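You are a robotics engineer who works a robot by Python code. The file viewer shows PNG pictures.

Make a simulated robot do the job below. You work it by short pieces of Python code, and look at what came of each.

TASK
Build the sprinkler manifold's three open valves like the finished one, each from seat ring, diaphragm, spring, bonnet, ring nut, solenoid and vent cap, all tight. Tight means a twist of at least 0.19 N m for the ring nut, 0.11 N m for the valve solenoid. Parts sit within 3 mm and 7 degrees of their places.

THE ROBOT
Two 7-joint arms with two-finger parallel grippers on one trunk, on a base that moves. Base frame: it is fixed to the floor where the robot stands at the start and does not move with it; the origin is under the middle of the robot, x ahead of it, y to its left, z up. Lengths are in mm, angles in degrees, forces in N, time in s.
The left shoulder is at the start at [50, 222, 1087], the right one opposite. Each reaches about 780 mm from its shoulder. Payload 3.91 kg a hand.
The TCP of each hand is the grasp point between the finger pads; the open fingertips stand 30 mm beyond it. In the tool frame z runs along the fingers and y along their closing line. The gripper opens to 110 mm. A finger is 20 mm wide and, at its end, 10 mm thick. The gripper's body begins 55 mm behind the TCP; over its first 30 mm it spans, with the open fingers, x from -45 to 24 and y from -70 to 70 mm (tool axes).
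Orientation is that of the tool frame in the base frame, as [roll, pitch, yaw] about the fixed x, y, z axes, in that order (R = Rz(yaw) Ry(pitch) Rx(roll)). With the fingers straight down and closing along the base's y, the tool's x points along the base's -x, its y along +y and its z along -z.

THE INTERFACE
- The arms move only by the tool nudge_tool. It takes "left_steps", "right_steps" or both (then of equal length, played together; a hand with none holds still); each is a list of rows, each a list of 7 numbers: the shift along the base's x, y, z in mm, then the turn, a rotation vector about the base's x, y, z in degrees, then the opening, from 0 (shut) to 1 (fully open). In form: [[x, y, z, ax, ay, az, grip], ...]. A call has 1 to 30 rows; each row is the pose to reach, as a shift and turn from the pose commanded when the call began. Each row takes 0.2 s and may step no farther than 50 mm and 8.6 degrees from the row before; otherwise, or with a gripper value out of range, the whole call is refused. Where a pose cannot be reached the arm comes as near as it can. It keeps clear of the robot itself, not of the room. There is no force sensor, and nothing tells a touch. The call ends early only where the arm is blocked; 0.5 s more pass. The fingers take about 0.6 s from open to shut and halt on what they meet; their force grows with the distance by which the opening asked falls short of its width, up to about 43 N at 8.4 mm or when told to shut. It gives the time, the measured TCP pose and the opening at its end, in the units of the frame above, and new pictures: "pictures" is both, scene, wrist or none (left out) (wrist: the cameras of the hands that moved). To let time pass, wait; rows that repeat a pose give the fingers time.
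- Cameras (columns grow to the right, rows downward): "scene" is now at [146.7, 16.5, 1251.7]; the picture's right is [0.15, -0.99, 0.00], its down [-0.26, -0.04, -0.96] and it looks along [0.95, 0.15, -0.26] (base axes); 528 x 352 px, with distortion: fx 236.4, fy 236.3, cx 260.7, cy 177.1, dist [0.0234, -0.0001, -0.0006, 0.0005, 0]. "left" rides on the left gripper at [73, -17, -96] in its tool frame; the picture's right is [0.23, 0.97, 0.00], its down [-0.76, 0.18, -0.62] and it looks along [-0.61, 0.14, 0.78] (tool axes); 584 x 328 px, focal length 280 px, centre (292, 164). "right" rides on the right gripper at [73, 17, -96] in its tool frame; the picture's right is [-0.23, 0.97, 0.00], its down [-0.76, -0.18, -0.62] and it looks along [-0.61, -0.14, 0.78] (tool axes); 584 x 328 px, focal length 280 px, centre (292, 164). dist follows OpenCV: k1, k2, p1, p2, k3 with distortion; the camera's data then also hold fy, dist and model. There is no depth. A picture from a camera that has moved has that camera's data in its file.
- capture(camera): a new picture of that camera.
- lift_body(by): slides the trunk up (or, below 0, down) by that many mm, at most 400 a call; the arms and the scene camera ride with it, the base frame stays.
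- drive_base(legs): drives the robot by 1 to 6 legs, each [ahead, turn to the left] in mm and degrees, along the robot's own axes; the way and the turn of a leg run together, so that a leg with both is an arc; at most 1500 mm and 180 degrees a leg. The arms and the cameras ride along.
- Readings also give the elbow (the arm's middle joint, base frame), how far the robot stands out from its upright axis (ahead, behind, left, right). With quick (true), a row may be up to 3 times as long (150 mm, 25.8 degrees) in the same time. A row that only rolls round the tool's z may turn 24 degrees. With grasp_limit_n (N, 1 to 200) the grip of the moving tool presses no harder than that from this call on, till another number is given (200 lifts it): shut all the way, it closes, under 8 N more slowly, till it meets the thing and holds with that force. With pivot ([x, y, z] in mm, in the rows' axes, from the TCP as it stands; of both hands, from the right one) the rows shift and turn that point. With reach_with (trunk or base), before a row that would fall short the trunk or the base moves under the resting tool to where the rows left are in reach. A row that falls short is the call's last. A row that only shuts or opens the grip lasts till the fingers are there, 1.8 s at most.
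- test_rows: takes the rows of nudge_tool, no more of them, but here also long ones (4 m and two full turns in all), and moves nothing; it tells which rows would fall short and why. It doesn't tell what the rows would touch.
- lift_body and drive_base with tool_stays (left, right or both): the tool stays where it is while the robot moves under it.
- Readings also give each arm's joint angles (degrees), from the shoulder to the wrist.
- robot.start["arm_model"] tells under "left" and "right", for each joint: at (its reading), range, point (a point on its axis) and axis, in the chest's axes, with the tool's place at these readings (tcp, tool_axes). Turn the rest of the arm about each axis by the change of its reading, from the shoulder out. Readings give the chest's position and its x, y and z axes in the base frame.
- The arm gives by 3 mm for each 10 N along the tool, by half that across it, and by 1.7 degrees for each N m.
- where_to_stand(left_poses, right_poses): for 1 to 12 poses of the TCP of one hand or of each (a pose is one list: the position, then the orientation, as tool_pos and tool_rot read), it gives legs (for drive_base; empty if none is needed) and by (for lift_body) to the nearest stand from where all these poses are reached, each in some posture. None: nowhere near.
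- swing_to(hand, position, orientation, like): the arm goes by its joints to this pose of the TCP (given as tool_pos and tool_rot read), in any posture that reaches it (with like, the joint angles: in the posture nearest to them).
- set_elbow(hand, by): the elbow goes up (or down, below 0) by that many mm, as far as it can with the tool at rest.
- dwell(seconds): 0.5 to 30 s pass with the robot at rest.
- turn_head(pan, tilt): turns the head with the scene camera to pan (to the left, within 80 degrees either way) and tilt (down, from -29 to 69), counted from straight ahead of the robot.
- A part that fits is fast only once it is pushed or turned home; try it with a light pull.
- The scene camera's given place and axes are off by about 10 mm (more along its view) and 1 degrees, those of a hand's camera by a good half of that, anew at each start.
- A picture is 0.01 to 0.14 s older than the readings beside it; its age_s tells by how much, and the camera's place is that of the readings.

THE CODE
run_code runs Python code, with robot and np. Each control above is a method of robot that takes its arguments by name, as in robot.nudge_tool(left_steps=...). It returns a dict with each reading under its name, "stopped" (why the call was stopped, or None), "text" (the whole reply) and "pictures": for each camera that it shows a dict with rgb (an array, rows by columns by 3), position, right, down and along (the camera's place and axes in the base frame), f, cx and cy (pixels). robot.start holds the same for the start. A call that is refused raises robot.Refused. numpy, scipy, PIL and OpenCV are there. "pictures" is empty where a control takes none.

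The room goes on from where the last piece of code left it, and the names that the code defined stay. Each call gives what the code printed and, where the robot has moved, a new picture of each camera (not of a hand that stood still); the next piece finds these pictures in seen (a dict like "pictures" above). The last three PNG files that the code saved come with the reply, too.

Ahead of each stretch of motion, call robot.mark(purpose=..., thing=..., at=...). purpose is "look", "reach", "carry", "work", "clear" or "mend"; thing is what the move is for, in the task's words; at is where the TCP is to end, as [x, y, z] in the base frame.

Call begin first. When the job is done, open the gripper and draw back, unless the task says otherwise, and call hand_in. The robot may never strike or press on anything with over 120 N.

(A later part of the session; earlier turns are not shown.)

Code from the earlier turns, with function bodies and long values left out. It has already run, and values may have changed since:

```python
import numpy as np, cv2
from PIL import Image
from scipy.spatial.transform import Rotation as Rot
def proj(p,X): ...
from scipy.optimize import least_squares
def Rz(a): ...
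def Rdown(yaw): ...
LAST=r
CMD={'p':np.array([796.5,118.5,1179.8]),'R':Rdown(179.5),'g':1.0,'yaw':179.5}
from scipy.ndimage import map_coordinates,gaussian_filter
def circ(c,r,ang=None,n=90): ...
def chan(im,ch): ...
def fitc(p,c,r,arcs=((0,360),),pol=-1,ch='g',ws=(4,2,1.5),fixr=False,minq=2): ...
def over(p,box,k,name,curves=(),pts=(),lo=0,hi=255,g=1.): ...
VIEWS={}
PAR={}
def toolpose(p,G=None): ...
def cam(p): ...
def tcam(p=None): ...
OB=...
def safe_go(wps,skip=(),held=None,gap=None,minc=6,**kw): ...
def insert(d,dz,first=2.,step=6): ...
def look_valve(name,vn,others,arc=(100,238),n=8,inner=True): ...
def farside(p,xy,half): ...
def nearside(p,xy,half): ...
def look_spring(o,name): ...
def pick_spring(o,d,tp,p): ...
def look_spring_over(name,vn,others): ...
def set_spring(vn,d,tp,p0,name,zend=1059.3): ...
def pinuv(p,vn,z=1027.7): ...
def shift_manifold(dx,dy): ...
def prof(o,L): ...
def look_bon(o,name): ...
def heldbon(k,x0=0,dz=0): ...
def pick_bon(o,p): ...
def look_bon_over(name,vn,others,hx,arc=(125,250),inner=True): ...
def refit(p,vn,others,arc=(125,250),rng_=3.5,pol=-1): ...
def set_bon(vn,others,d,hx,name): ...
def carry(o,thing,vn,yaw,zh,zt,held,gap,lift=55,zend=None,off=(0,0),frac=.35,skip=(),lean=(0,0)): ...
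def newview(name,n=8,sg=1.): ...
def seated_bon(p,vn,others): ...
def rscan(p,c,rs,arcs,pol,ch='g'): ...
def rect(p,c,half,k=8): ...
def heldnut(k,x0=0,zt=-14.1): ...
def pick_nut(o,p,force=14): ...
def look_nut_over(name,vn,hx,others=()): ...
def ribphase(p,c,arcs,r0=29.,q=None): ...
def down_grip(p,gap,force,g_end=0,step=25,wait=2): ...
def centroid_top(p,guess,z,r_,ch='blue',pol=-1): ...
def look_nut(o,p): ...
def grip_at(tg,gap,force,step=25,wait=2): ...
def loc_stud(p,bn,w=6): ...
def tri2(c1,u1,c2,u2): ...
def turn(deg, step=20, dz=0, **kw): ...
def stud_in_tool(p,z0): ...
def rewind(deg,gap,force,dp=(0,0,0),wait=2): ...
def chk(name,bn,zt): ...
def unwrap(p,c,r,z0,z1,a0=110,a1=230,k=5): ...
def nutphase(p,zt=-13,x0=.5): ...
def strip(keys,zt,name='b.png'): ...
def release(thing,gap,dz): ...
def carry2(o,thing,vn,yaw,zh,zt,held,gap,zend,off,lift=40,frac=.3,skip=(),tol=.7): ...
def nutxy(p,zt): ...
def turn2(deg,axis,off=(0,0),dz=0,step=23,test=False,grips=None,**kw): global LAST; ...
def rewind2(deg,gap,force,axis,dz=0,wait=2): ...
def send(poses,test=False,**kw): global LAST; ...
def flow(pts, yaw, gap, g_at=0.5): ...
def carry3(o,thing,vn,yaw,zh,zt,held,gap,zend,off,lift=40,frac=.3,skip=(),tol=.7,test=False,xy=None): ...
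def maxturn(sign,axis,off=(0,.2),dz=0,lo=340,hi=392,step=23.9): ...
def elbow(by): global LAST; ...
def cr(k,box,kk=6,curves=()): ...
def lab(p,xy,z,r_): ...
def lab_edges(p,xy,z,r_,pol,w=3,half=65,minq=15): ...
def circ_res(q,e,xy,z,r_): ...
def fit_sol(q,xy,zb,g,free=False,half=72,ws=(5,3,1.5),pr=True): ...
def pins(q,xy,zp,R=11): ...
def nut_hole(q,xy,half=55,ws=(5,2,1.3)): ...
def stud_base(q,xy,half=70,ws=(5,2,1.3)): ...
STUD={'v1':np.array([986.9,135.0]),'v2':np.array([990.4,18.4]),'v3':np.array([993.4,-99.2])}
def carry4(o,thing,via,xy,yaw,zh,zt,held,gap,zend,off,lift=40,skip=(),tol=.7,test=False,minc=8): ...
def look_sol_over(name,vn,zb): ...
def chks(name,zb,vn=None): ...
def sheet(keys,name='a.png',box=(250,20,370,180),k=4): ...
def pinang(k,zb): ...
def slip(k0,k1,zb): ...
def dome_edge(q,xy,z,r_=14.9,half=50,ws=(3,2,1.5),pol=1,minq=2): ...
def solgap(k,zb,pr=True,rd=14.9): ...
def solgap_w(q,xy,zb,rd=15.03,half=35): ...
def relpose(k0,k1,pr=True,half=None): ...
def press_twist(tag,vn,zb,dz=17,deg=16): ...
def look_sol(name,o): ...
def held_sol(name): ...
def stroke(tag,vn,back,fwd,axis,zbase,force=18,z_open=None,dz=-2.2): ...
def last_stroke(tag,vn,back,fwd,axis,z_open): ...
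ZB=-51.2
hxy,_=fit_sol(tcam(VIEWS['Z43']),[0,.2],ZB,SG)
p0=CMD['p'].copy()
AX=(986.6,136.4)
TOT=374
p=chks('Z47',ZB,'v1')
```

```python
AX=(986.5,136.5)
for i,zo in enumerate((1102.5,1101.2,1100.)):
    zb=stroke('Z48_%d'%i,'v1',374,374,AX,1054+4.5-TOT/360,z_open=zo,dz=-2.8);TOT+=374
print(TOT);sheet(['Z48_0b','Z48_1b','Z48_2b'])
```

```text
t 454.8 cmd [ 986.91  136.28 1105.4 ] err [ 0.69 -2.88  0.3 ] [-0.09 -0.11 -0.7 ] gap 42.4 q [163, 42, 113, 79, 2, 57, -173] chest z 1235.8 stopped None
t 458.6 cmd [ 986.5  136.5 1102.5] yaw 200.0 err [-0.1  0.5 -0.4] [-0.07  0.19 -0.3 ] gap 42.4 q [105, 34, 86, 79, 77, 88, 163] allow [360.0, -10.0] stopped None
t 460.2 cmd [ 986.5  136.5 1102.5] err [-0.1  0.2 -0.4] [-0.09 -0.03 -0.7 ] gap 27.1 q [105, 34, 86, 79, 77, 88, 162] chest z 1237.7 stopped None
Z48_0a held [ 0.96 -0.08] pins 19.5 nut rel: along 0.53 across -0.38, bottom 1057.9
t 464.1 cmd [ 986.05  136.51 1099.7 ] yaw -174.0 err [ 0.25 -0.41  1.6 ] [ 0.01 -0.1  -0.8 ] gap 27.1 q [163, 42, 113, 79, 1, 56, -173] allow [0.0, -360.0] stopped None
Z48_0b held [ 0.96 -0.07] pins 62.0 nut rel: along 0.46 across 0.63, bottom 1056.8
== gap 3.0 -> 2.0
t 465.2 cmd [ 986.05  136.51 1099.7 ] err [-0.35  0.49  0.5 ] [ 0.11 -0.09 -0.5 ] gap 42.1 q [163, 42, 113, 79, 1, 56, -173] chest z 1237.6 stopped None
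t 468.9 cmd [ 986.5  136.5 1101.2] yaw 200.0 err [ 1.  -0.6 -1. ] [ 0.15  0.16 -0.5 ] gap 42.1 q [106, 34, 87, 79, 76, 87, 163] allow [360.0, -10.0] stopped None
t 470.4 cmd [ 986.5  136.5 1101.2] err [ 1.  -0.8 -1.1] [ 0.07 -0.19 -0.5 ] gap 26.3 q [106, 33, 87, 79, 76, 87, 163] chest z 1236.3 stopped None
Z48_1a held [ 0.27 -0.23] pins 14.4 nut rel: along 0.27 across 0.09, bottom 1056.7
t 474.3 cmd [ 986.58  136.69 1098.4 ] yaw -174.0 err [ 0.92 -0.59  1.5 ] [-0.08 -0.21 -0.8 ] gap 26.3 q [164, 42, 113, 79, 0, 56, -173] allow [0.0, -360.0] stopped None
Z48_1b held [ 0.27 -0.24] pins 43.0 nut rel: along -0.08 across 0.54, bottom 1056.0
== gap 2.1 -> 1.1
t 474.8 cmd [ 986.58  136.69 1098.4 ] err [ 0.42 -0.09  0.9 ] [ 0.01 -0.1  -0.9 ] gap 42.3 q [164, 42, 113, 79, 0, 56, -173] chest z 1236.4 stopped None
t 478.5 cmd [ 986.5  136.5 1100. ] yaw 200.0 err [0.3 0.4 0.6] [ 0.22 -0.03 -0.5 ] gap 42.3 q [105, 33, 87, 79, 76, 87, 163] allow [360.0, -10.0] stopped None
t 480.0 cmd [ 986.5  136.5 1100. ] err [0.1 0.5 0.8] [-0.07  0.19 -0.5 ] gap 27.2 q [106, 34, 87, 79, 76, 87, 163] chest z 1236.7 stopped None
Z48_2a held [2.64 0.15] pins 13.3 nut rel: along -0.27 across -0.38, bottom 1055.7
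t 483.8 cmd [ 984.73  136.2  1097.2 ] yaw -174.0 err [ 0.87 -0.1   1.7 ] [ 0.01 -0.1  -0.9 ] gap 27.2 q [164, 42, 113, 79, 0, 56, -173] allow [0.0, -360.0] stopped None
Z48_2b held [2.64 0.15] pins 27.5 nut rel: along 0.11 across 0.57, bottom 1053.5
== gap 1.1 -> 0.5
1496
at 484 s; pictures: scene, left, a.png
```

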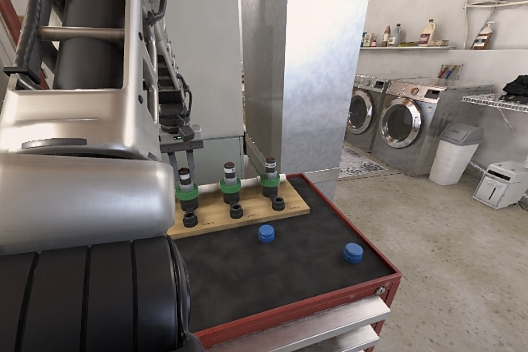

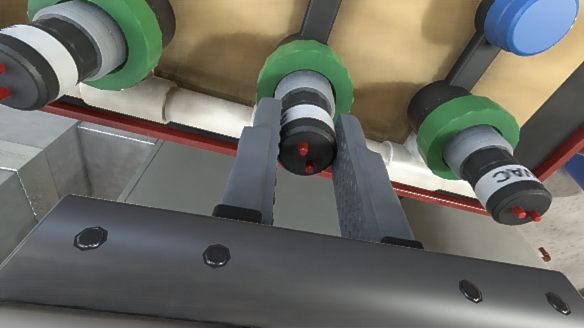

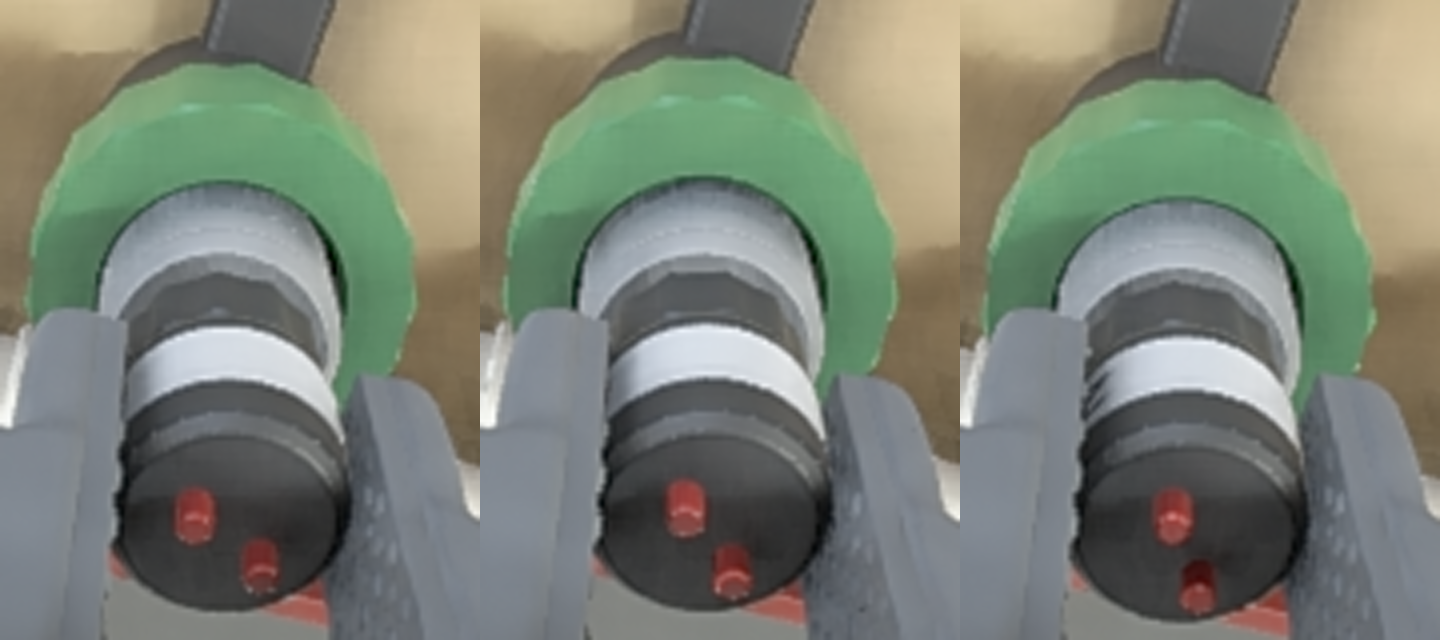

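```python
last_stroke('Z49','v1',374,184,AX,1099.)
```

```text
t 484.5 cmd [ 984.73  136.2  1097.2 ] err [ 1.27 -0.4  -0.3 ] [-0.1  -0.01 -0.8 ] gap 42.2 q [164, 42, 113, 80, 0, 56, -173] chest z 1236.8 stopped None
t 488.1 cmd [ 986.5  136.5 1099. ] yaw 200.0 err [ 1.2 -0.6 -0.2] [ 0.26 -0.12 -0.5 ] gap 42.2 q [106, 33, 87, 79, 76, 86, 162] allow [360.0, -10.0] stopped None
t 488.9 cmd [ 986.5  136.5 1099. ] err [ 1.3 -0.7 -0.3] [ 0.22 -0.03 -0.6 ] gap 26.0 q [106, 33, 87, 79, 76, 86, 162] chest z 1235.4 stopped None
Z49a held [0.68 0.1 ] pins 6.0 nut rel: along -0.43 across -0.85, bottom 1054.2
Z49a [0.68 0.1 ] [(np.float64(1.0), np.float32(62.3)), (np.float64(6.0), np.float32(-1.6)), (np.float64(9.6), np.float32(1.1))]
Traceback (most recent call last):
  File "code189", line 1, in <module>
    last_stroke('Z49','v1',374,184,AX,1099.)
    ~~~~~~~~~~~^^^^^^^^^^^^^^^^^^^^^^^^^^^^^
  File "code180", line 4, in last_stroke
    assert np.linalg.norm(off)<4 and 26<LAST['left_finger_gap']<28
           ^^^^^^^^^^^^^^^^^^^^^^^^^^^^^^^^^^^^^^^^^^^^^^^^^^^^^^^
AssertionError
at 489 s; pictures: scene, left
```

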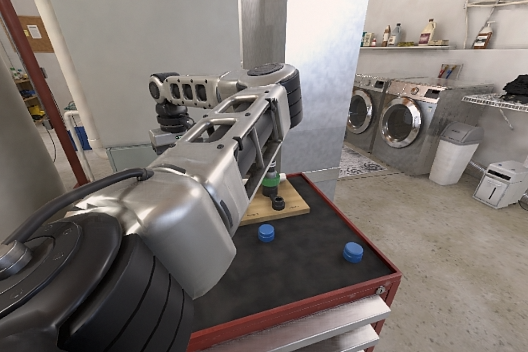

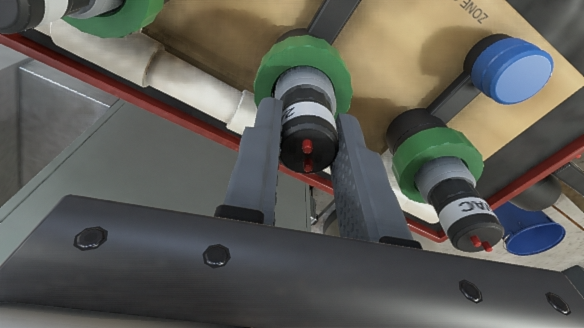

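```python
tag,vn,axis='Z49','v1',AX
zb=1054.4-LAST['left_tool_pos'][2];off=(pinang(tag+'a',zb)[1]-[.4,0])*.8
turn2(250,axis,off,dz=-6,pictures='wrist');chks(tag+'b',zb,vn);solgap(tag+'b',zb)
p0=CMD['p'].copy();dz=17-(LAST['left_tool_pos'][2]-p0[2])
send([(p0+[0,0,z],CMD['R'],0) for z in (-dz*.55,-dz)]);chks(tag+'c',zb,vn);c0=relpose(tag+'b',tag+'c')
turn2(24,axis,off,step=8);chks(tag+'d',zb,vn)
p0=CMD['p'].copy();up_=LAST['left_tool_pos'][2]-p0[2]
send([(p0+[0,0,z],CMD['R'],0) for z in (up_*.5,up_)],pictures='wrist')
chks(tag+'e',zb,vn);x=relpose(tag+'d',tag+'e');print('twist N m',-x[5]/1.7,'press coupling',c0[5]);solgap(tag+'e',zb)
sheet([tag+'a',tag+'d',tag+'e'],k=4)
```

```text
t 491.5 cmd [ 986.7   136.38 1093.  ] yaw -50.0 err [0.8  0.22 4.8 ] [ 0.14 -0.01 -0.8 ] gap 26.0 q [136, 36, 102, 79, 41, 64, -73] allow [130.0, -260.0] stopped None
Z49b held [0.68 0.08] pins 15.7 nut rel: along -0.36 across -0.48, bottom 1054.1
Z49b [0.68 0.08] [(np.float64(0.9), np.float32(36.4)), (np.float64(5.7), np.float32(-0.6)), (np.float64(9.3), np.float32(-2.1))]
t 492.2 cmd [ 986.7   136.38 1080.8 ] err [ 0.9   0.12 16.8 ] [ 0.18 -0.37 -0.9 ] gap 26.0 q [136, 36, 103, 78, 41, 64, -73] chest z 1238.6 stopped None
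Z49c held [0.71 0.08] pins 15.5 nut rel: along -0.40 across -0.54, bottom 1053.3
Z49b -> Z49c shift [-0.35 -0.11 -0.15] rot [0.124, -0.475, -0.209] n 22339 med 1.35
t 493.2 cmd [ 986.64  136.31 1080.8 ] yaw -74.0 err [ 1.26 -0.71 17.8 ] [ 0.07 -0.6  -0.5 ] gap 26.2 q [140, 37, 105, 78, 35, 61, -94] allow [100.0, -280.0] stopped None
Z49d held [0.81 0.09] pins 16.6 nut rel: along 0.53 across 0.42, bottom 1054.1
t 493.8 cmd [ 986.64  136.31 1098.6 ] err [ 1.66 -0.71  0.1 ] [ 0.03 -0.1  -0.8 ] gap 26.2 q [140, 37, 104, 79, 35, 62, -94] chest z 1237.8 stopped None
Z49e held [0.81 0.09] pins 16.5 nut rel: along 0.26 across 0.24, bottom 1053.5
Z49d -> Z49e shift [ 0.69 -0.02  0.06] rot [0.033, 0.647, -0.406] n 12608 med 1.40
twist N m 0.23901697816148199 press coupling -0.20896553409829524
Z49e [0.81 0.09] [(np.float64(0.2), np.float32(49.1)), (np.float64(4.9), np.float32(-0.6)), (np.float64(8.7), np.float32(-2.2))]
at 494 s; pictures: scene, left, a.png
```

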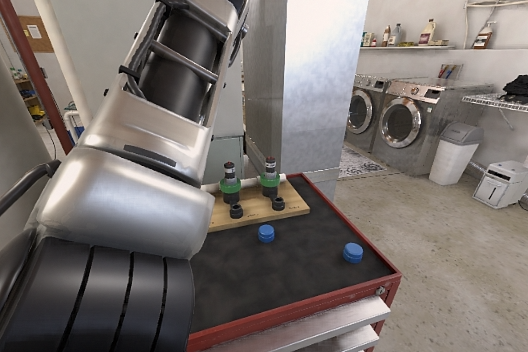

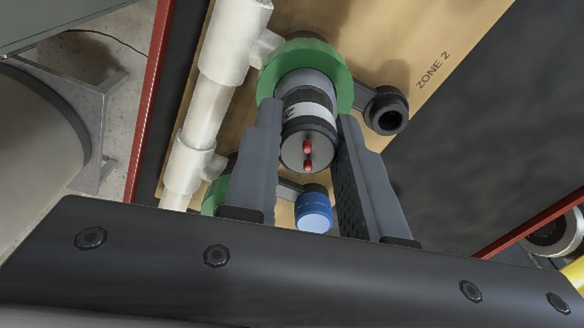

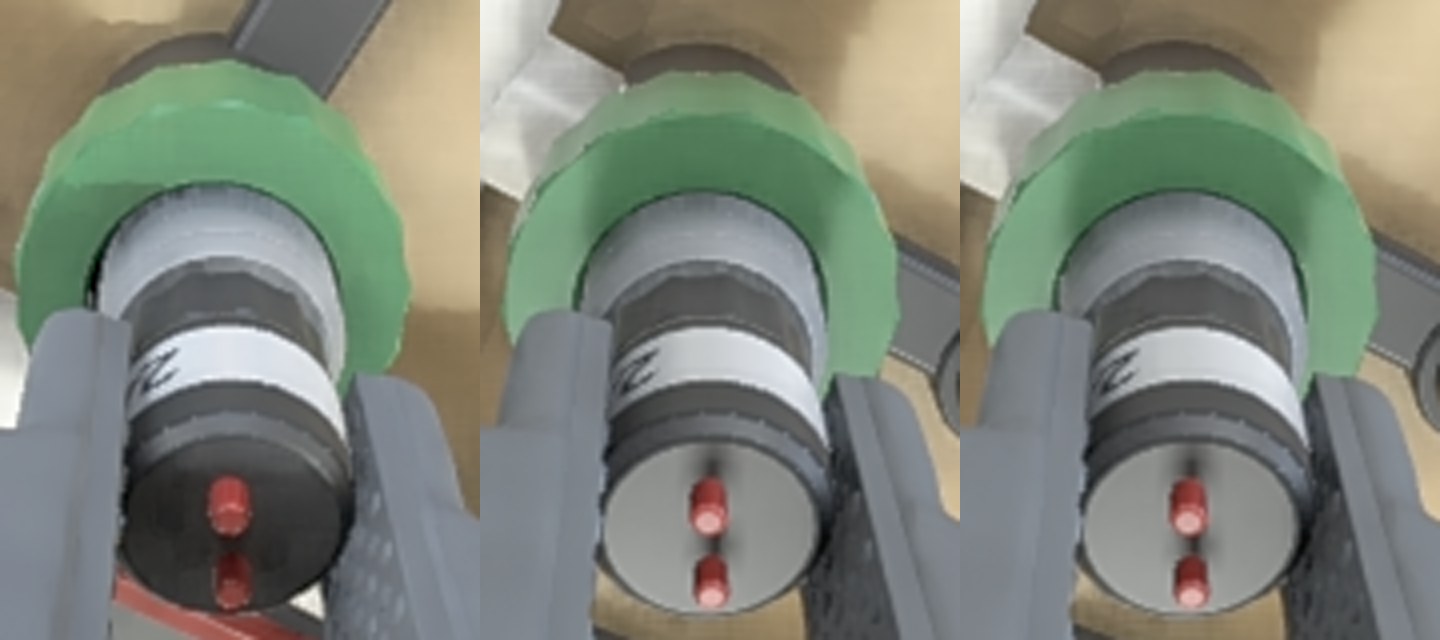

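```python
def at(k,X,h=45,kk=5,curves=()):
    q=cam(VIEWS[k]);u=proj(q,np.array(X,float))[0];u0=int(np.clip(u[0]-h,0,584-2*h));v0=int(np.clip(u[1]-h,0,328-2*h))
    return over(q,(u0,v0,u0+2*h,v0+2*h),kk,None,curves,g=.65)
ims=[at('Z46',(910,253,1010)),at('Y15',(910,253,1010)),at('Z33',(910,253,1010)),at('Z41',(916,17,995)),at('Y25',(913,135,995)),at('Y39',(720,-206,975))]
Image.fromarray(np.vstack([np.hstack(ims[:3]),np.hstack(ims[3:])])).save('a.png')
print({k:round(float(v_),2) for k,v_ in PAR.items() if k.split('.')[0] in('n0','n1','n2','n3','capL','capM','capR','v0','v1','v2','v3')})
```

```text
{'v1.x': 985.94, 'v1.y': 136.45, 'v2.x': 989.26, 'v2.y': 18.29, 'n1.x': 908.48, 'n1.y': 134.72, 'v3.x': 992.67, 'v3.y': -99.91, 'v0.x': 982.55, 'v0.y': 254.56}
at 494 s; pictures: a.png
```

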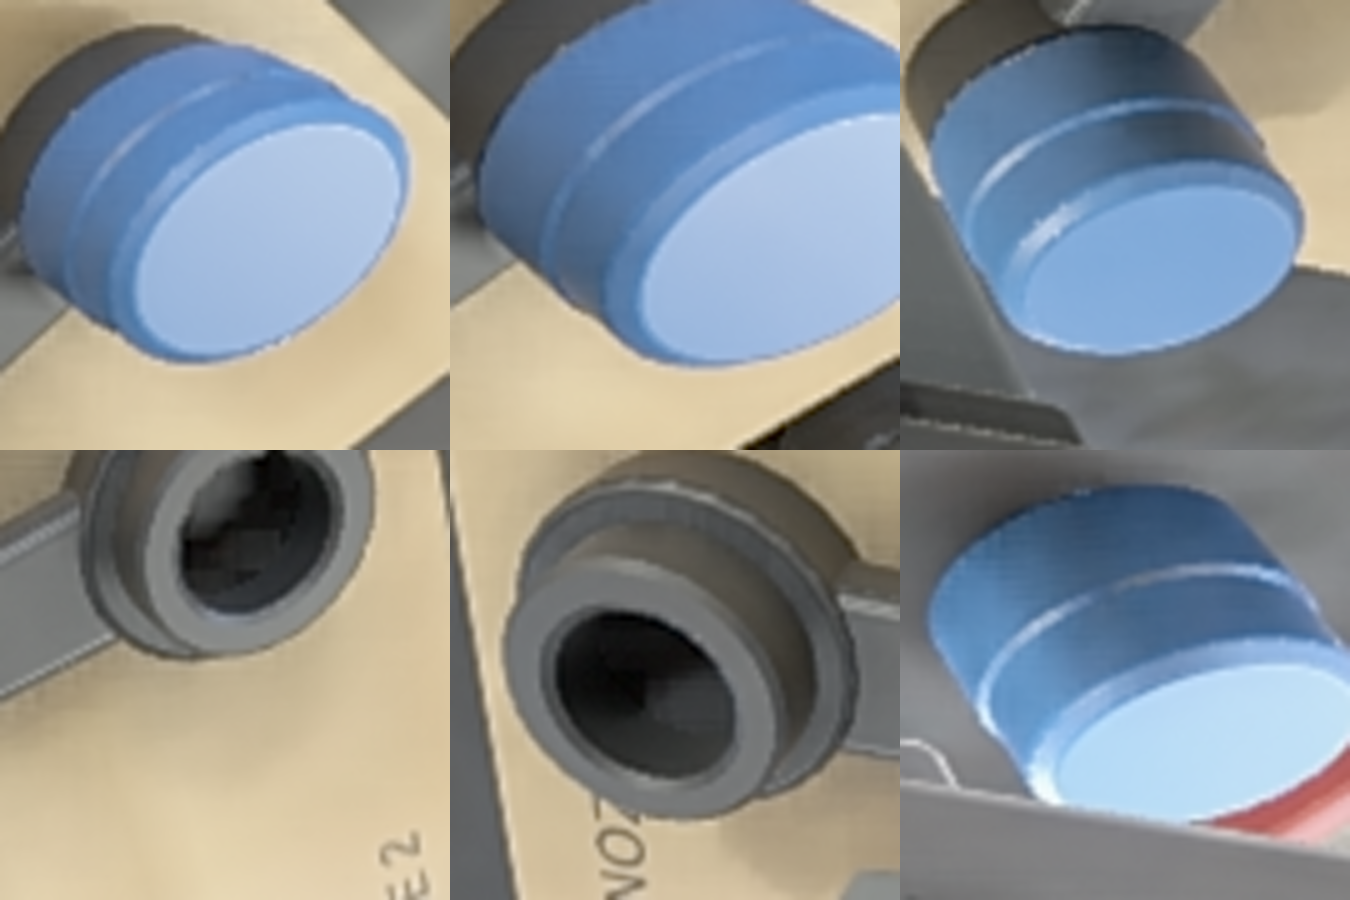

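```python
def occluded(uv):
    u,v_=uv[:,0],uv[:,1];return (u<3)|(u>580)|(v_<3)|(v_>190+(u-65)*.15-4)|((u>165)&(u<450)&(v_>85)&(v_>85+(np.abs(u-305)-75)*1.3))
def search_circle(q,xy,z,r_,ch,pol,R=9,st=.75):
    I=gaussian_filter(chan(q['f32'],ch),.6);ang=np.arange(0,360,10.);best=(-1e9,None)
    for dx in np.arange(-R,R+.01,st):
        for dy in np.arange(-R,R+.01,st):
            c=np.r_[xy[0]+dx,xy[1]+dy,z];a,b=proj(q,circ(c,r_+.6,ang)),proj(q,circ(c,r_-.6,ang))
            s_=np.clip((map_coordinates(I,[a[:,1],a[:,0]],order=1,mode='nearest')-map_coordinates(I,[b[:,1],b[:,0]],order=1,mode='nearest'))*pol,-30,30).mean()
            if s_>best[0]: best=(s_,c)
    return best
def multi(keys,xy,z,r_,ch,pol,maxd=300,R=9,pr=True):
    obs=[]
    for k in keys:
        q=cam(VIEWS[k]);c=np.r_[xy,z];d=(c-q['position'])
        if d@q['along']<50 or np.linalg.norm(d)>maxd or occluded(proj(q,circ(c,r_+3))).any(): continue
        s_,c1=search_circle(q,xy,z,r_,ch,pol,R=R,st=1.)
        if s_<10: continue
        f=fitc(q,c1,r_,pol=pol,ch=ch,ws=(2.5,1.5))
        if f['n']<50: continue
        obs.append((k,q,f))
    def f_(x): return np.concatenate([circ_res(q,f['e'],x[:2],x[2],x[3])/np.sqrt(len(f['e']))*8 for k,q,f in obs])
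    so=least_squares(f_,np.r_[xy,z,r_],loss='soft_l1',f_scale=.5)
    if pr:
        print('fit',so.x,'views',len(obs))
        for k,q,f in obs:
            g=fitc(q,so.x[:3],so.x[3],pol=pol,ch=ch,ws=(5,2,1.5));print('   ',k,np.round(q['position']),g['c'][:2]-so.x[:2],round(g['r'],2),g['n'])
    return so.x
late=[k for k in VIEWS if k[0] in 'YZ']
print('n0 cap');c0=multi(late,(906,252),1021,16.3,'g',-1)
print('n1');s1=multi(late,(908.5,134),1004,8.7,'g',1)
print('n2');s2=multi(late,(912,16),1004,8.7,'g',1)
print('n3');s3=multi(late,(915,-102),1004,8.7,'g',1)
```

```text
n0 cap
fit [ 909.99  256.79 1010.04   17.76] views 7
    Z44 [ 930.   91. 1211.] [-0.33  1.96] 15.99 72
    Z45 [ 931.   93. 1209.] [-0.22  2.25] 16.06 72
    Z46 [ 930.   93. 1201.] [-1.    2.02] 16.03 72
    Z48_0a [ 930.   93. 1194.] [-0.08  2.32] 16.04 72
    Z48_1a [ 931.   93. 1192.] [0.23 1.66] 15.98 72
    Z48_2a [ 930.   94. 1193.] [-0.01  2.77] 17.98 63
    Z49a [ 931.   92. 1190.] [0.22 1.72] 16.1 72
n1
fit [ 912.56  136.27 1002.66    9.2 ] views 6
    Y25 [ 965.  205. 1137.] [-0.17 -0.16] 8.72 72
    Y26 [ 965.  205. 1137.] [-0.19 -0.12] 8.71 72
    Y27 [ 976.  208. 1137.] [-0.37  0.21] 8.74 72
    Z40d [ 962.  -47. 1190.] [ 0.26 -0.24] 9.67 70
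    Z40e [ 963.  -47. 1191.] [-0.03  0.11] 9.7 70
    Z41 [ 963.  -48. 1190.] [0.41 0.31] 9.7 69
n2
fit [ 914.16   17.01 1000.74    8.98] views 6
    Z15 [1059.  -68. 1193.] [ 0.51 -0.32] 8.76 68
    Z25 [1064.  -88. 1192.] [-0.58 -0.79] 8.85 57
    Z40b [ 991.  -53. 1192.] [-0.58  0.47] 9.49 59
    Z40c [ 991.  -52. 1191.] [-0.33  1.01] 9.48 59
    Z49b [1046.   96. 1190.] [-1.01 -0.71] 8.86 72
    Z49c [1047.   97. 1190.] [0.82 0.39] 8.81 72
n3
fit [1012.32 -169.87 1193.64    0.  ] views 1
    Z22 [1012. -170. 1194.] [-0. -0.] 0.0 49
at 494 s; pictures: none, as the robot has not moved
```

```python
def rays(keys,xy,z,r_,ch,pol,R=10,minn=50,maxd=420):
    out=[]
    for k in keys:
        q=cam(VIEWS[k]);c=np.r_[xy,z];d=(c-q['position']);uv=proj(q,circ(c,r_))
        if d@q['along']<50 or np.linalg.norm(d)>maxd or (uv[:,0]<2).any() or (uv[:,0]>581).any() or (uv[:,1]<2).any() or (uv[:,1]>190+(uv[:,0]-65)*.15).any(): continue
        s_,c1=search_circle(q,xy,z,r_,ch,pol,R=R,st=1.)
        if s_<12: continue
        f=fitc(q,c1,r_,pol=pol,ch=ch,ws=(2,1.3))
        if f['n']<minn or f['rms']>.3: continue
        out.append((k,q['position'],f['c'],f['r']))
    A_=np.zeros((3,3));b_=np.zeros(3)
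    for k,o,c,r1 in out:
        d=(c-o)/np.linalg.norm(c-o);M=np.eye(3)-np.outer(d,d);A_+=M;b_+=M@o
    X=np.linalg.solve(A_,b_);print('X',X,len(out))
    print('  ',' | '.join('%s %s r%.2f'%(k,np.round((o+(c-o)*(X[2]-o[2])/(c[2]-o[2])-X)[:2],1).tolist(),r1*(X[2]-o[2])/(c[2]-o[2])) for k,o,c,r1 in out))
    return X
print('n0 cap');c0=rays(late,(910,257),1014,16.,'red',1)
print('n1');s1=rays(late,(912.5,136),1002,9,'g',1,R=6)
print('n2');s2=rays(late,(915,17.5),1002,9,'g',1,R=6)
print('n3');s3=rays(late,(918.5,-101),1002,9,'g',1,R=6)
```

```text
n0 cap
X [1048.6   438.66 1172.22] 1
   Z33 [0.0, 0.0] r-5.33
n1
X [ 912.19  135.44 1002.34] 12
   Y4 [-0.9, -0.7] r8.68 | Y17 [-0.2, -0.3] r8.62 | Y18 [-0.9, -1.6] r8.86 | Y25 [0.1, 0.5] r8.74 | Y26 [0.1, 0.5] r8.73 | Y27 [-0.2, 0.9] r8.76 | Z7 [-0.3, -0.5] r9.62 | Z40d [0.6, 0.9] r9.69 | Z40e [0.3, 1.2] r9.71 | Z41 [0.7, 1.5] r9.71 | Z49d [0.3, 0.0] r8.80 | Z49e [0.4, -0.9] r8.77
n2
X [ 914.82   16.95 1001.87] 15
   Z7 [-0.2, -0.4] r8.75 | Z15 [0.7, -0.8] r8.71 | Z16 [0.9, -0.6] r8.89 | Z24 [-0.3, -0.5] r8.75 | Z25 [-0.3, -1.4] r8.79 | Z26 [-0.5, -0.1] r9.50 | Z27 [0.5, -0.5] r8.70 | Z28 [-0.8, 0.2] r9.53 | Z31 [0.0, 0.5] r9.30 | Z32c [-0.2, 1.6] r9.55 | Z32d [-0.0, 0.9] r9.46 | Z40b [-0.0, 0.2] r8.84 | Z40c [0.3, 0.7] r8.85 | Z49b [-0.9, -0.2] r8.81 | Z49c [0.9, 0.9] r8.76
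n3
X [ 920.85 -102.46 1006.15] 5
   Y48 [0.8, -1.0] r8.43 | Y49 [0.7, -1.1] r8.37 | Z22 [-0.7, 0.7] r8.66 | Z32c [-0.4, 1.1] r8.52 | Z32d [-0.0, 0.4] r8.52
at 494 s; pictures: none, as the robot has not moved
```

```python
print('n0 cap');c0=rays(late,(909.5,255),1017,15.6,'g',-1,R=7)
print('capL');cL=rays(list(VIEWS),(822,244.5),981,15.6,'g',-1,R=7)
print('capM');cM=rays(list(VIEWS),(830,-41),981,15.6,'g',-1,R=7)
print('capR');cR=rays(list(VIEWS),(720,-206),981,15.6,'g',-1,R=7)
```

```text
n0 cap
X [ 910.48  252.99 1017.13] 8
   Z33 [-0.8, -0.1] r15.75 | Z44 [-0.1, -0.2] r15.42 | Z45 [0.0, 0.1] r15.48 | Z46 [-0.7, -0.3] r15.43 | Z48_0a [0.2, -0.3] r15.43 | Z48_1a [0.5, -1.0] r15.36 | Z48_2a [0.1, 2.2] r15.56 | Z49a [0.5, -1.0] r15.46
capL
X [822.04 244.81 985.34] 7
   A [0.3, 0.5] r16.40 | T3 [0.1, -1.0] r15.92 | Y4 [0.0, -0.2] r17.99 | Y7 [-0.2, 0.3] r15.31 | Z40d [0.0, -0.3] r15.71 | Z40e [-0.5, 0.3] r15.79 | Z41 [-0.1, 0.5] r15.77
capM
X [831.7  -41.04 985.95] 4
   A [0.3, -0.4] r15.93 | T2 [-0.2, 0.1] r15.66 | W7 [-0.6, -0.6] r15.34 | Z22 [-0.1, 0.8] r15.67
capR
X [ 723.12 -206.91  986.03] 10
   W7 [0.8, 1.3] r15.68 | Y38 [-0.1, 1.7] r15.76 | Z10 [-2.0, -0.0] r15.88 | Z13 [-0.9, -0.5] r15.88 | Z19 [0.6, -0.4] r15.82 | Z29 [-1.2, 0.4] r15.84 | Z30 [0.5, -0.9] r15.71 | Z31 [0.8, 0.2] r15.82 | Z32a [-0.7, -0.8] r15.82 | Z32b [0.8, -0.1] r15.75
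at 494 s; pictures: none, as the robot has not moved
```

```python
STUB={'n1':np.array([912.2,135.4]),'n2':np.array([915.,17.]),'n3':np.array([918.8,-101.5])}
def near_arc(q,xy,z,r_,half,pol,ch,ws=(4,2,1.5),minq=6,fixr=True):
    a=np.degrees(np.arctan2(q['position'][1]-xy[1],q['position'][0]-xy[0]))
    return fitc(q,np.r_[xy[:2],z],r_,arcs=((a-half,a+half),),pol=pol,ch=ch,ws=ws,fixr=fixr,minq=minq)
ims=[]
for n_,k in (('n1','Y25'),('n1','Y4'),('n1','Z41'),('n1','Z49e'),('n2','Z40b'),('n3','Z22'),('n1','Y18')):
    q=cam(VIEWS[k]);s_,c=search_circle(q,STUB[n_],1002.2,9,'g',1,R=4,st=.5);f=fitc(q,c,9,pol=1,ws=(2,1.3));c=f['c']
    b=near_arc(q,c,978,18,50,1,'g');u=c[:2]-q['position'][:2];D=np.linalg.norm(u);u/=D
    print(n_,k,c,'r %.2f'%f['r'],'foot r %.2f across %.2f'%(18-(b['c']-c)[:2]@u,np.cross(u,(b['c']-c)[:2])),b['n'],round(b['rms'],2),'tan %.2f'%((D-18)/(q['position'][2]-978)))
    ims.append(at(k,np.r_[c[:2],992],h=42,kk=5,curves=[circ(c,f['r']),circ(c,13.3),circ(np.r_[c[:2],989.5],17.7),circ(np.r_[c[:2],978],17.7)]))
Image.fromarray(np.vstack([np.hstack(ims[:3]),np.hstack(ims[3:6])])).save('a.png')
```

```text
n1 Y25 [ 912.21  135.87 1002.2 ] r 8.75 foot r 17.82 across -0.01 14 0.06 tan 0.43
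n1 Y4 [ 911.41  134.71 1002.2 ] r 8.68 foot r 18.09 across 0.17 20 0.12 tan 0.78
n1 Z41 [ 912.86  137.03 1002.2 ] r 9.73 foot r 19.42 across 0.21 20 0.09 tan 0.82
n1 Z49e [ 912.5   134.59 1002.2 ] r 8.78 foot r 18.00 across 0.13 11 0.11 tan 0.52
n2 Z40b [ 914.15   16.94 1002.2 ] r 9.43 foot r 18.41 across -0.76 14 0.1 tan 0.40
n3 Z22 [ 918.18 -100.28 1002.2 ] r 8.85 foot r 18.14 across -0.02 13 0.19 tan 0.46
n1 Y18 [ 911.15  133.86 1002.2 ] r 8.88 foot r 18.50 across -0.07 14 0.23 tan 0.61
at 494 s; pictures: a.png
```

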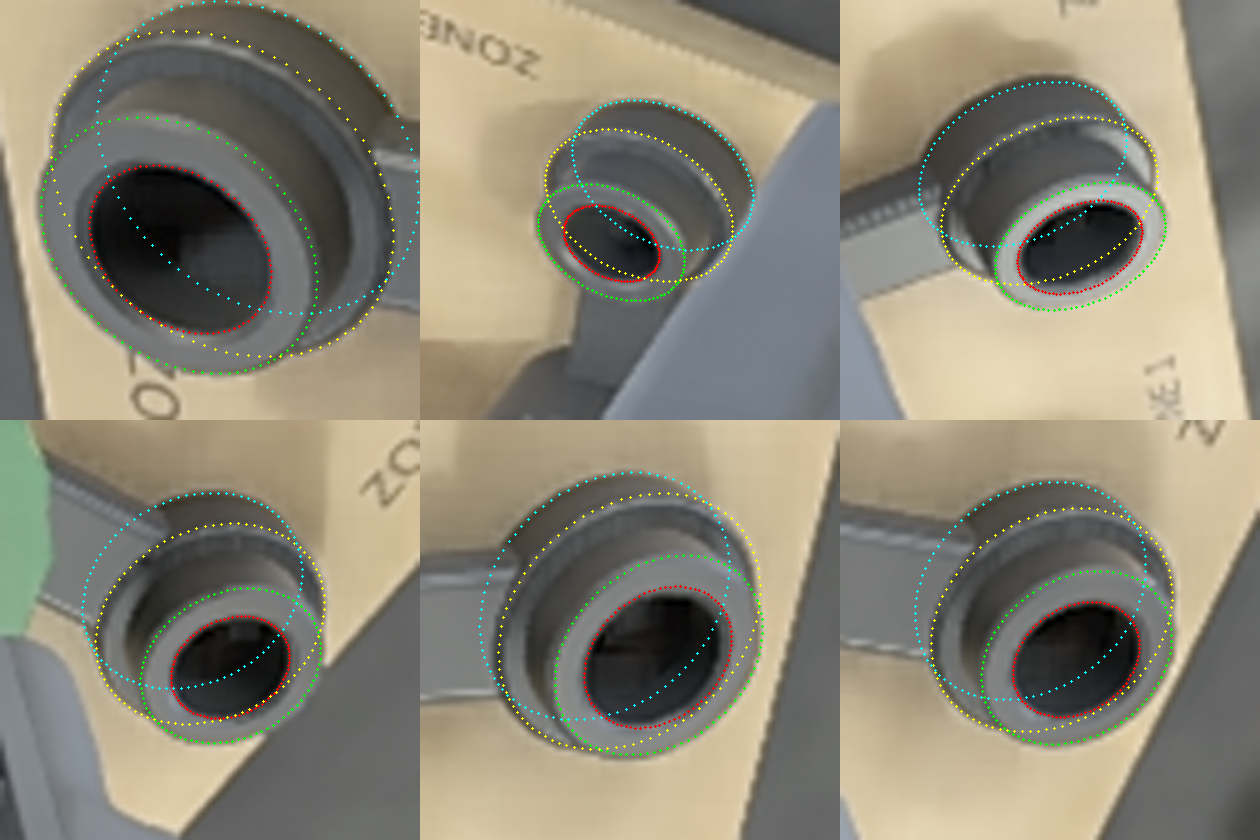

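```python
release('solenoid',50,60)
OB['v1'][3]=1098
OB['capL']=[822.0,244.8,20,986];OB['capM']=[831.7,-41.,20,986];OB['capR']=[723.1,-206.9,20,986]
for n_ in STUB: OB[n_]=[*STUB[n_],18,1004]
OB['n0']=[910.3,253,20,1018]
t=np.array([822.,244.8,1026.]);p0=CMD['p'].copy()
wps=flow([p0+[0,0,60],[890,200,1140],t+[0,0,50],t],100,58)
robot.mark(purpose='reach',thing='vent cap',at=[822.,244.8,993.])
r=safe_go(wps,skip=('v1','v1n','capL'),astep=8.4,minc=10)
def look_cap(name,o):
    p=newview(name,8,1.);q=cam(p);s_,c=search_circle(q,OB[o][:2],985.8,15.7,'g',-1,R=8,st=.5)
    f=fitc(q,c,15.7,pol=-1,ws=(2,1.3));b=near_arc(q,f['c'],958,19,60,-1,'blue')
    tp=toolpose(p)[0];print('score',s_,'top',f['c'],'r %.2f rms %.2f n %d'%(f['r'],f['rms'],f['n']),'foot',b['c'],b['n'],'tool',tp,'minus cmd',tp-p['cp'])
    over(q,(220,10,400,190),5,'a.png',[circ(f['c'],f['r']),circ(b['c'],19)],g=.7);return p,f['c'],tp
p,c,tp=look_cap('V1','capL')
```

```text
t 494.5 cmd [ 986.64  136.31 1098.6 ] err [ 1.46 -0.81  0.5 ] [ 0.05 -0.19 -0.8 ] gap 50.2 q [140, 37, 104, 79, 35, 62, -94] chest z 1237.1 stopped None
clearance [(22.4, 'n0'), (43.9, 'v0'), (70.7, 'n1'), (71.7, 'v0n')]
t 499.4 cmd [ 822.   244.8 1026. ] err [-0.5 -0.5 -0.8] [-0.13  0.18 -0.7 ] gap 58.2 q [120, 34, 93, 121, 78, 61, 23] chest z 1236.8 stopped None
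score 14.923506 top [821.8 243.4 985.8] r 15.90 rms 0.26 n 62 foot [821.9  243.37 958.  ] 24 tool [ 822.24  243.76 1024.88] minus cmd [ 0.24 -1.04 -1.12]
at 499 s; pictures: scene, left, a.png
```

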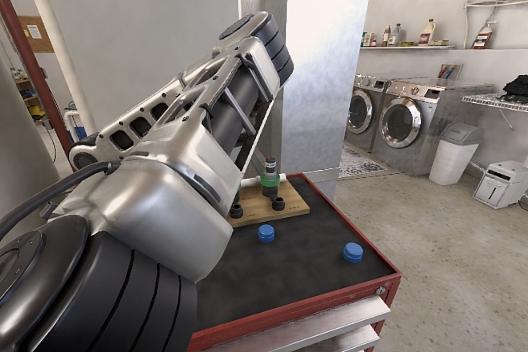

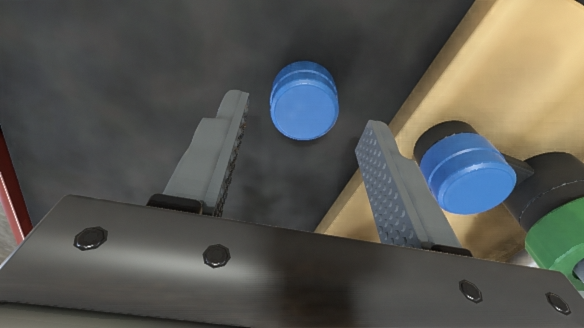

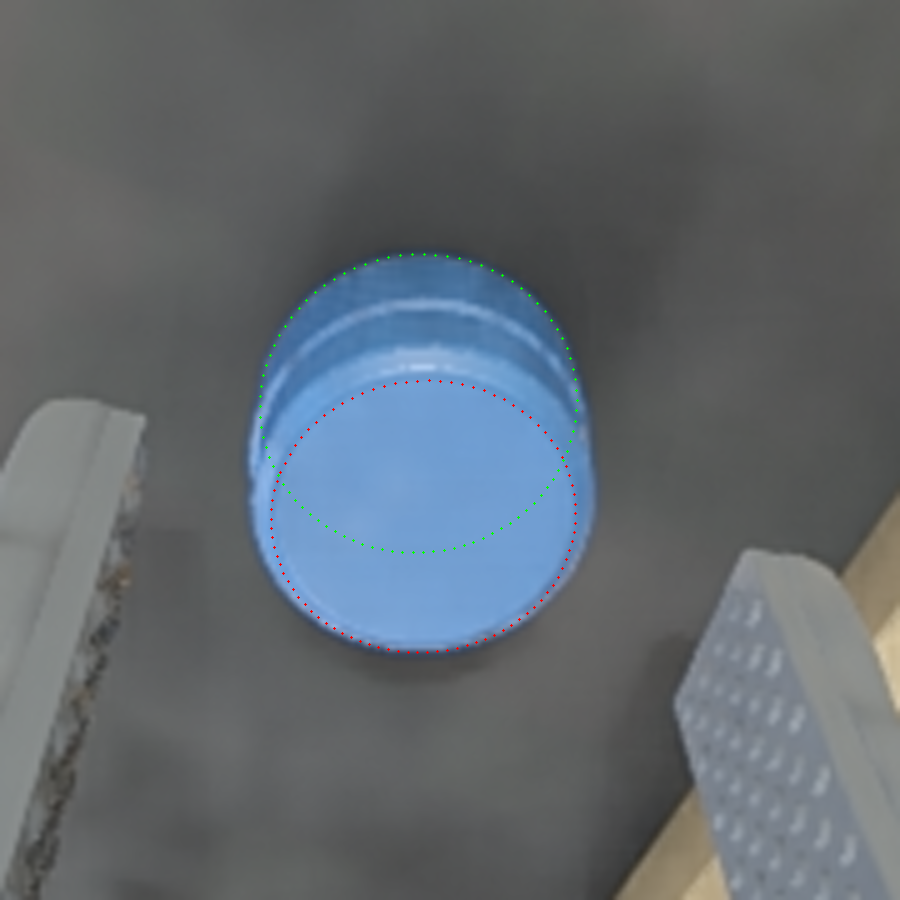

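```python
r=grip_at(np.array([821.9,244.4,993.5]),52,200,step=20,wait=1)
def held_cap(p,zb,pr=True):
    q=tcam(p);b=near_arc(q,np.array([0,.2]),zb,19,50,-1,'blue',ws=(7,3,1.5))
    a=np.degrees(np.arctan2(b['c'][1]-q['position'][1],b['c'][0]-q['position'][0]))
    t=fitc(q,np.r_[b['c'][:2],zb+26],17.6,arcs=((a-50,a+50),),pol=-1,ch='blue',ws=(6,3,1.5),fixr=True,minq=6)
    if pr: print('held foot',b['c'],b['n'],round(b['rms'],2),'far top',t['c'],t['n'])
    return b['c'],t['c']
p=newview('V2',6,.8);ZB=958-toolpose(p)[0][2];hc,tc=held_cap(p,ZB)
over(tcam(p),(220,20,400,200),5,'a.png',[circ(hc,19),circ(tc,17.6)],g=.7);
```

```text
t 500.5 cmd [821.9 244.4 993.5] err [-0.8 -0.8 -0.1] [-0.2  -0.03 -0.5 ] gap 52.1 q [119, 37, 99, 120, 82, 56, 22] chest z 1236.8 stopped None
t 501.2 cmd [821.9 244.4 993.5] err [-0.9 -0.7 -0.3] [-0.2  -0.03 -0.5 ] gap 36.2 q [119, 37, 99, 120, 82, 56, 22] chest z 1236.8 stopped None
held foot [ -0.25   0.35 -35.72] 20 0.05 far top [-1.01 -0.31 -9.72] 20
at 501 s; pictures: scene, left, a.png
```

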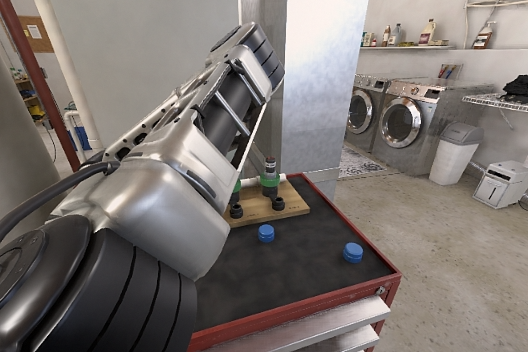

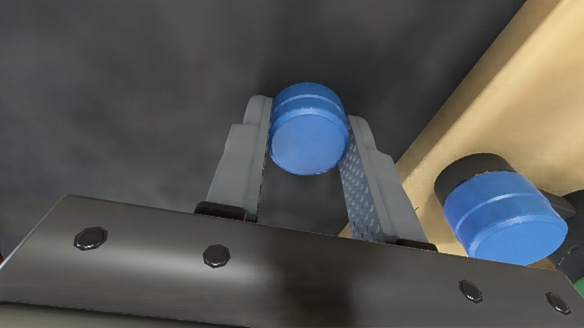

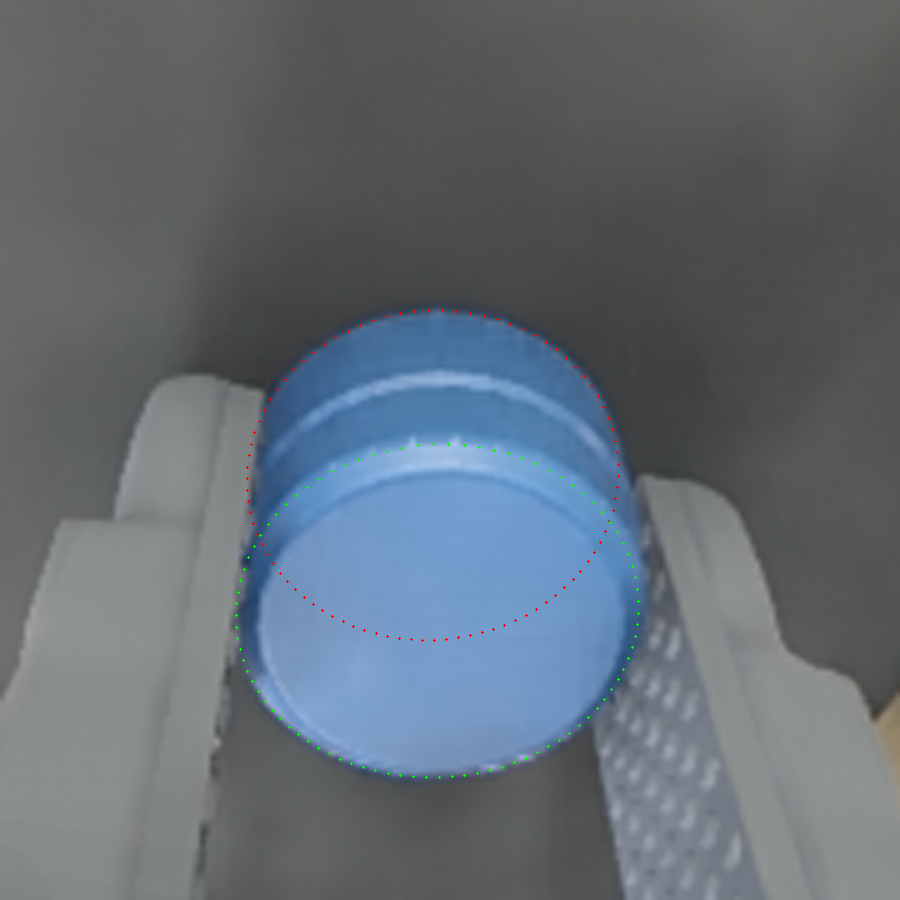

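```python
def look_cap_over(name,n_,zb):
    p=newview(name,8,.8);q=cam(p);tp,tR=toolpose(p);hc,tc=held_cap(p,zb)
    b=near_arc(q,STUB[n_],978,17.8,62,1,'g',ws=(7,3,1.5),minq=15)
    hp=tp+(tR@Rdown(180).T)@hc
    print('tool',tp,'minus cmd',tp-p['cp'],'stub',b['c'],b['n'],round(b['rms'],2),'cap bottom',hp,'to go',(b['c']-hp)[:2],'tilt',Rot.from_matrix(tR@p['cR'].T).as_rotvec(degrees=True))
    over(q,(230,20,390,190),6,'a.png',[circ(b['c'],17.8),circ(b['c']+[0,0,13.5],17.5),circ(hp,19)],g=.7);return p,b['c'],hp
for k_ in ('v0','v1','v2','v3'): OB[k_][2]=15.5
args=('capL','vent cap',[np.array([850,200,1068.])],STUB['n1'],182,1043,1072,(19,36),37,1025,hc[:2])
carry4(*args,lift=45,skip=('n1',),test=True)
carry4(*args,lift=45,skip=('n1',))
p,st,hp=look_cap_over('V3','n1',ZB)
```

```text
clearance [(13.0, 'v1'), (24.5, 'v1n'), (30.8, 'n0'), (40.1, 'v0')]
every row is in reach 11
t 502.4 cmd [ 821.9  244.4 1038.5] err [ 2.3  0.7 -1.6] [-0.2  -0.03 -0.5 ] gap 36.2 q [121, 33, 90, 121, 75, 62, 25] chest z 1236.3 stopped None
clearance [(13.3, 'v1'), (24.5, 'v1n'), (32.3, 'n0'), (40.1, 'v0')]
t 505.3 cmd [ 912.47  135.06 1043.  ] err [0.23 0.04 0.5 ] [ 0.01 -0.3  -0.4 ] gap 36.2 q [104, 23, 96, 102, 80, 76, 134] chest z 1236.3 stopped None
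held foot [ -0.29   0.32 -35.72] 20 0.08 far top [-1.15 -0.5  -9.72] 20
tool [ 913.03  134.93 1043.36] minus cmd [ 0.56 -0.13  0.36] stub [913.2  134.98 978.  ] 25 0.07 cap bottom [ 912.88  135.22 1007.64] to go [ 0.32 -0.25] tilt [-0.03 -0.25 -0.46]
at 505 s; pictures: scene, left, a.png
```

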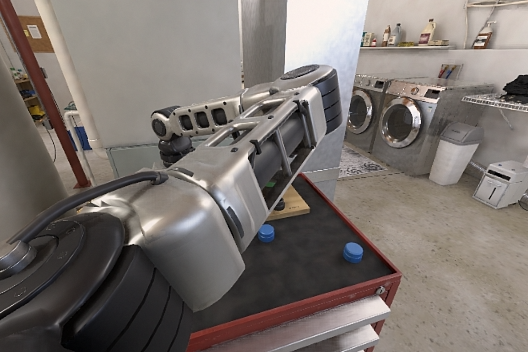

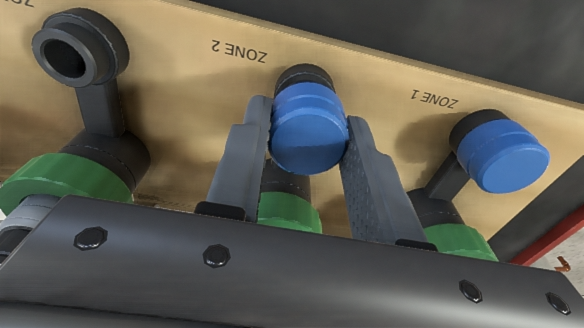

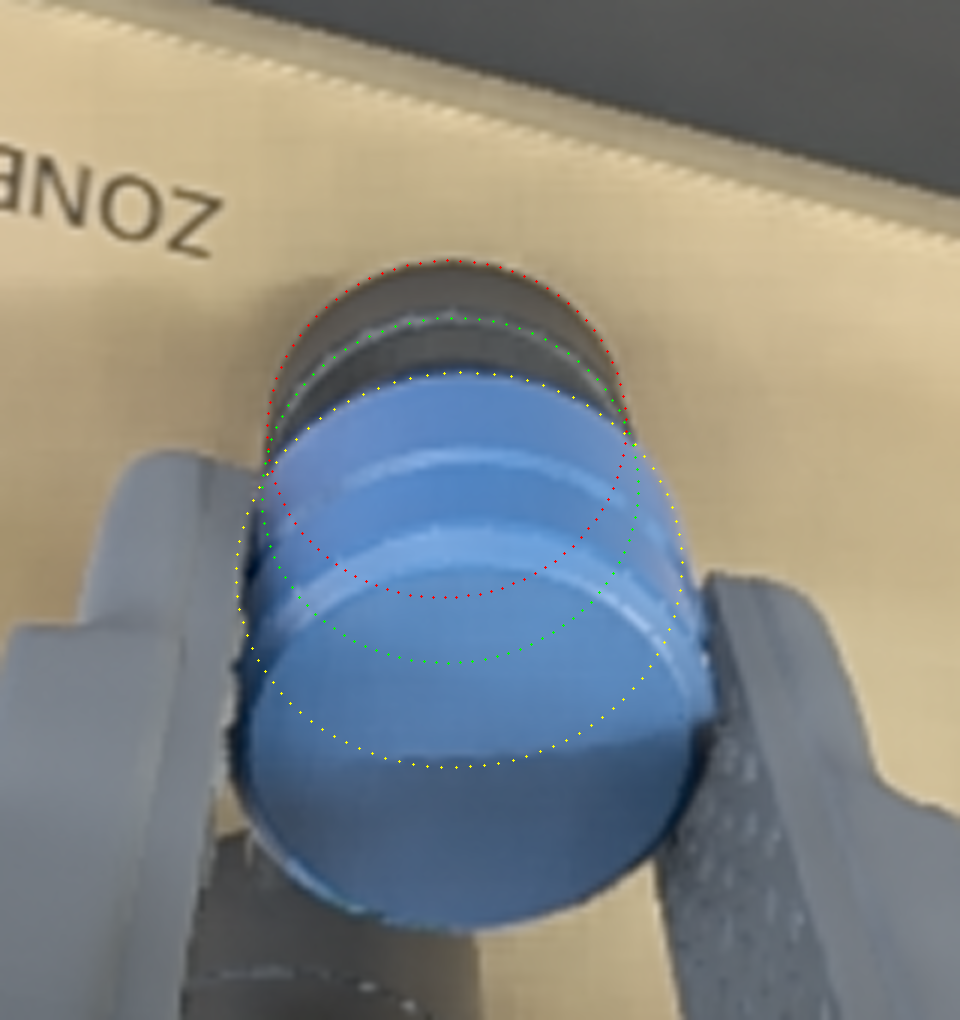

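```python
def cap_height(k,xy,pr=True):
    q=cam(VIEWS[k]);b=near_arc(q,xy,978,17.8,45,1,'g',ws=(7,3,1.5),minq=15);c=b['c'][:2]
    a=np.degrees(np.arctan2(q['position'][1]-c[1],q['position'][0]-c[0]));ang=np.arange(a-40,a+40,2.);I=gaussian_filter(chan(q['f32'],'blue'),.5)
    zs=np.arange(984,1008,.1);sc=[]
    for z in zs:
        A_,B_=proj(q,circ(np.r_[c,z],18.6,ang)),proj(q,circ(np.r_[c,z],19.4,ang))
        sc.append((map_coordinates(I,[A_[:,1],A_[:,0]],order=3,mode='nearest')-map_coordinates(I,[B_[:,1],B_[:,0]],order=3,mode='nearest')).mean())
    z=zs[int(np.argmax(sc))]
    if pr: print(k,'stub',c,b['n'],'cap bottom z %.1f'%z,'score %.0f'%max(sc))
    return c,z
for k in ('V3','V2','V1','Z46','Z47','Y11','Y15'):
    try: cap_height(k,np.array([909.5,253.]))
    except Exception as e: print(k,e)
r=insert((.3,-.2),-14,first=2.5,step=4)
p,st,hp=look_cap_over('V4','n1',ZB)
```

```text
V3 stub [910.64 252.29] 18 cap bottom z 992.6 score 26
V2 stub [909.2  252.41] 18 cap bottom z 992.7 score 36
V1 stub [909.23 252.7 ] 18 cap bottom z 992.7 score 34
Z46 stub [909.72 252.32] 18 cap bottom z 992.6 score 26
Z47 stub [911.05 253.27] 8 cap bottom z 992.3 score 15
Y11 stub [907.23 252.31] 18 cap bottom z 992.7 score 31
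Y15 stub [907.36 252.24] 18 cap bottom z 992.7 score 27
t 506.4 cmd [ 912.77  134.86 1029.  ] err [0.23 0.74 0.3 ] [-0.09 -0.3  -0.5 ] gap 36.2 q [103, 24, 98, 102, 81, 74, 133] chest z 1236.3 stopped None
held foot [ -0.28   0.34 -35.72] 20 0.08 far top [-1.22 -0.46 -9.72] 20
tool [ 913.14  135.7  1029.38] minus cmd [0.37 0.84 0.38] stub [912.48 135.23 978.  ] 25 0.05 cap bottom [912.99 135.98 993.66] to go [-0.51 -0.74] tilt [-0.09 -0.22 -0.53]
at 506 s; pictures: scene, left, a.png
```

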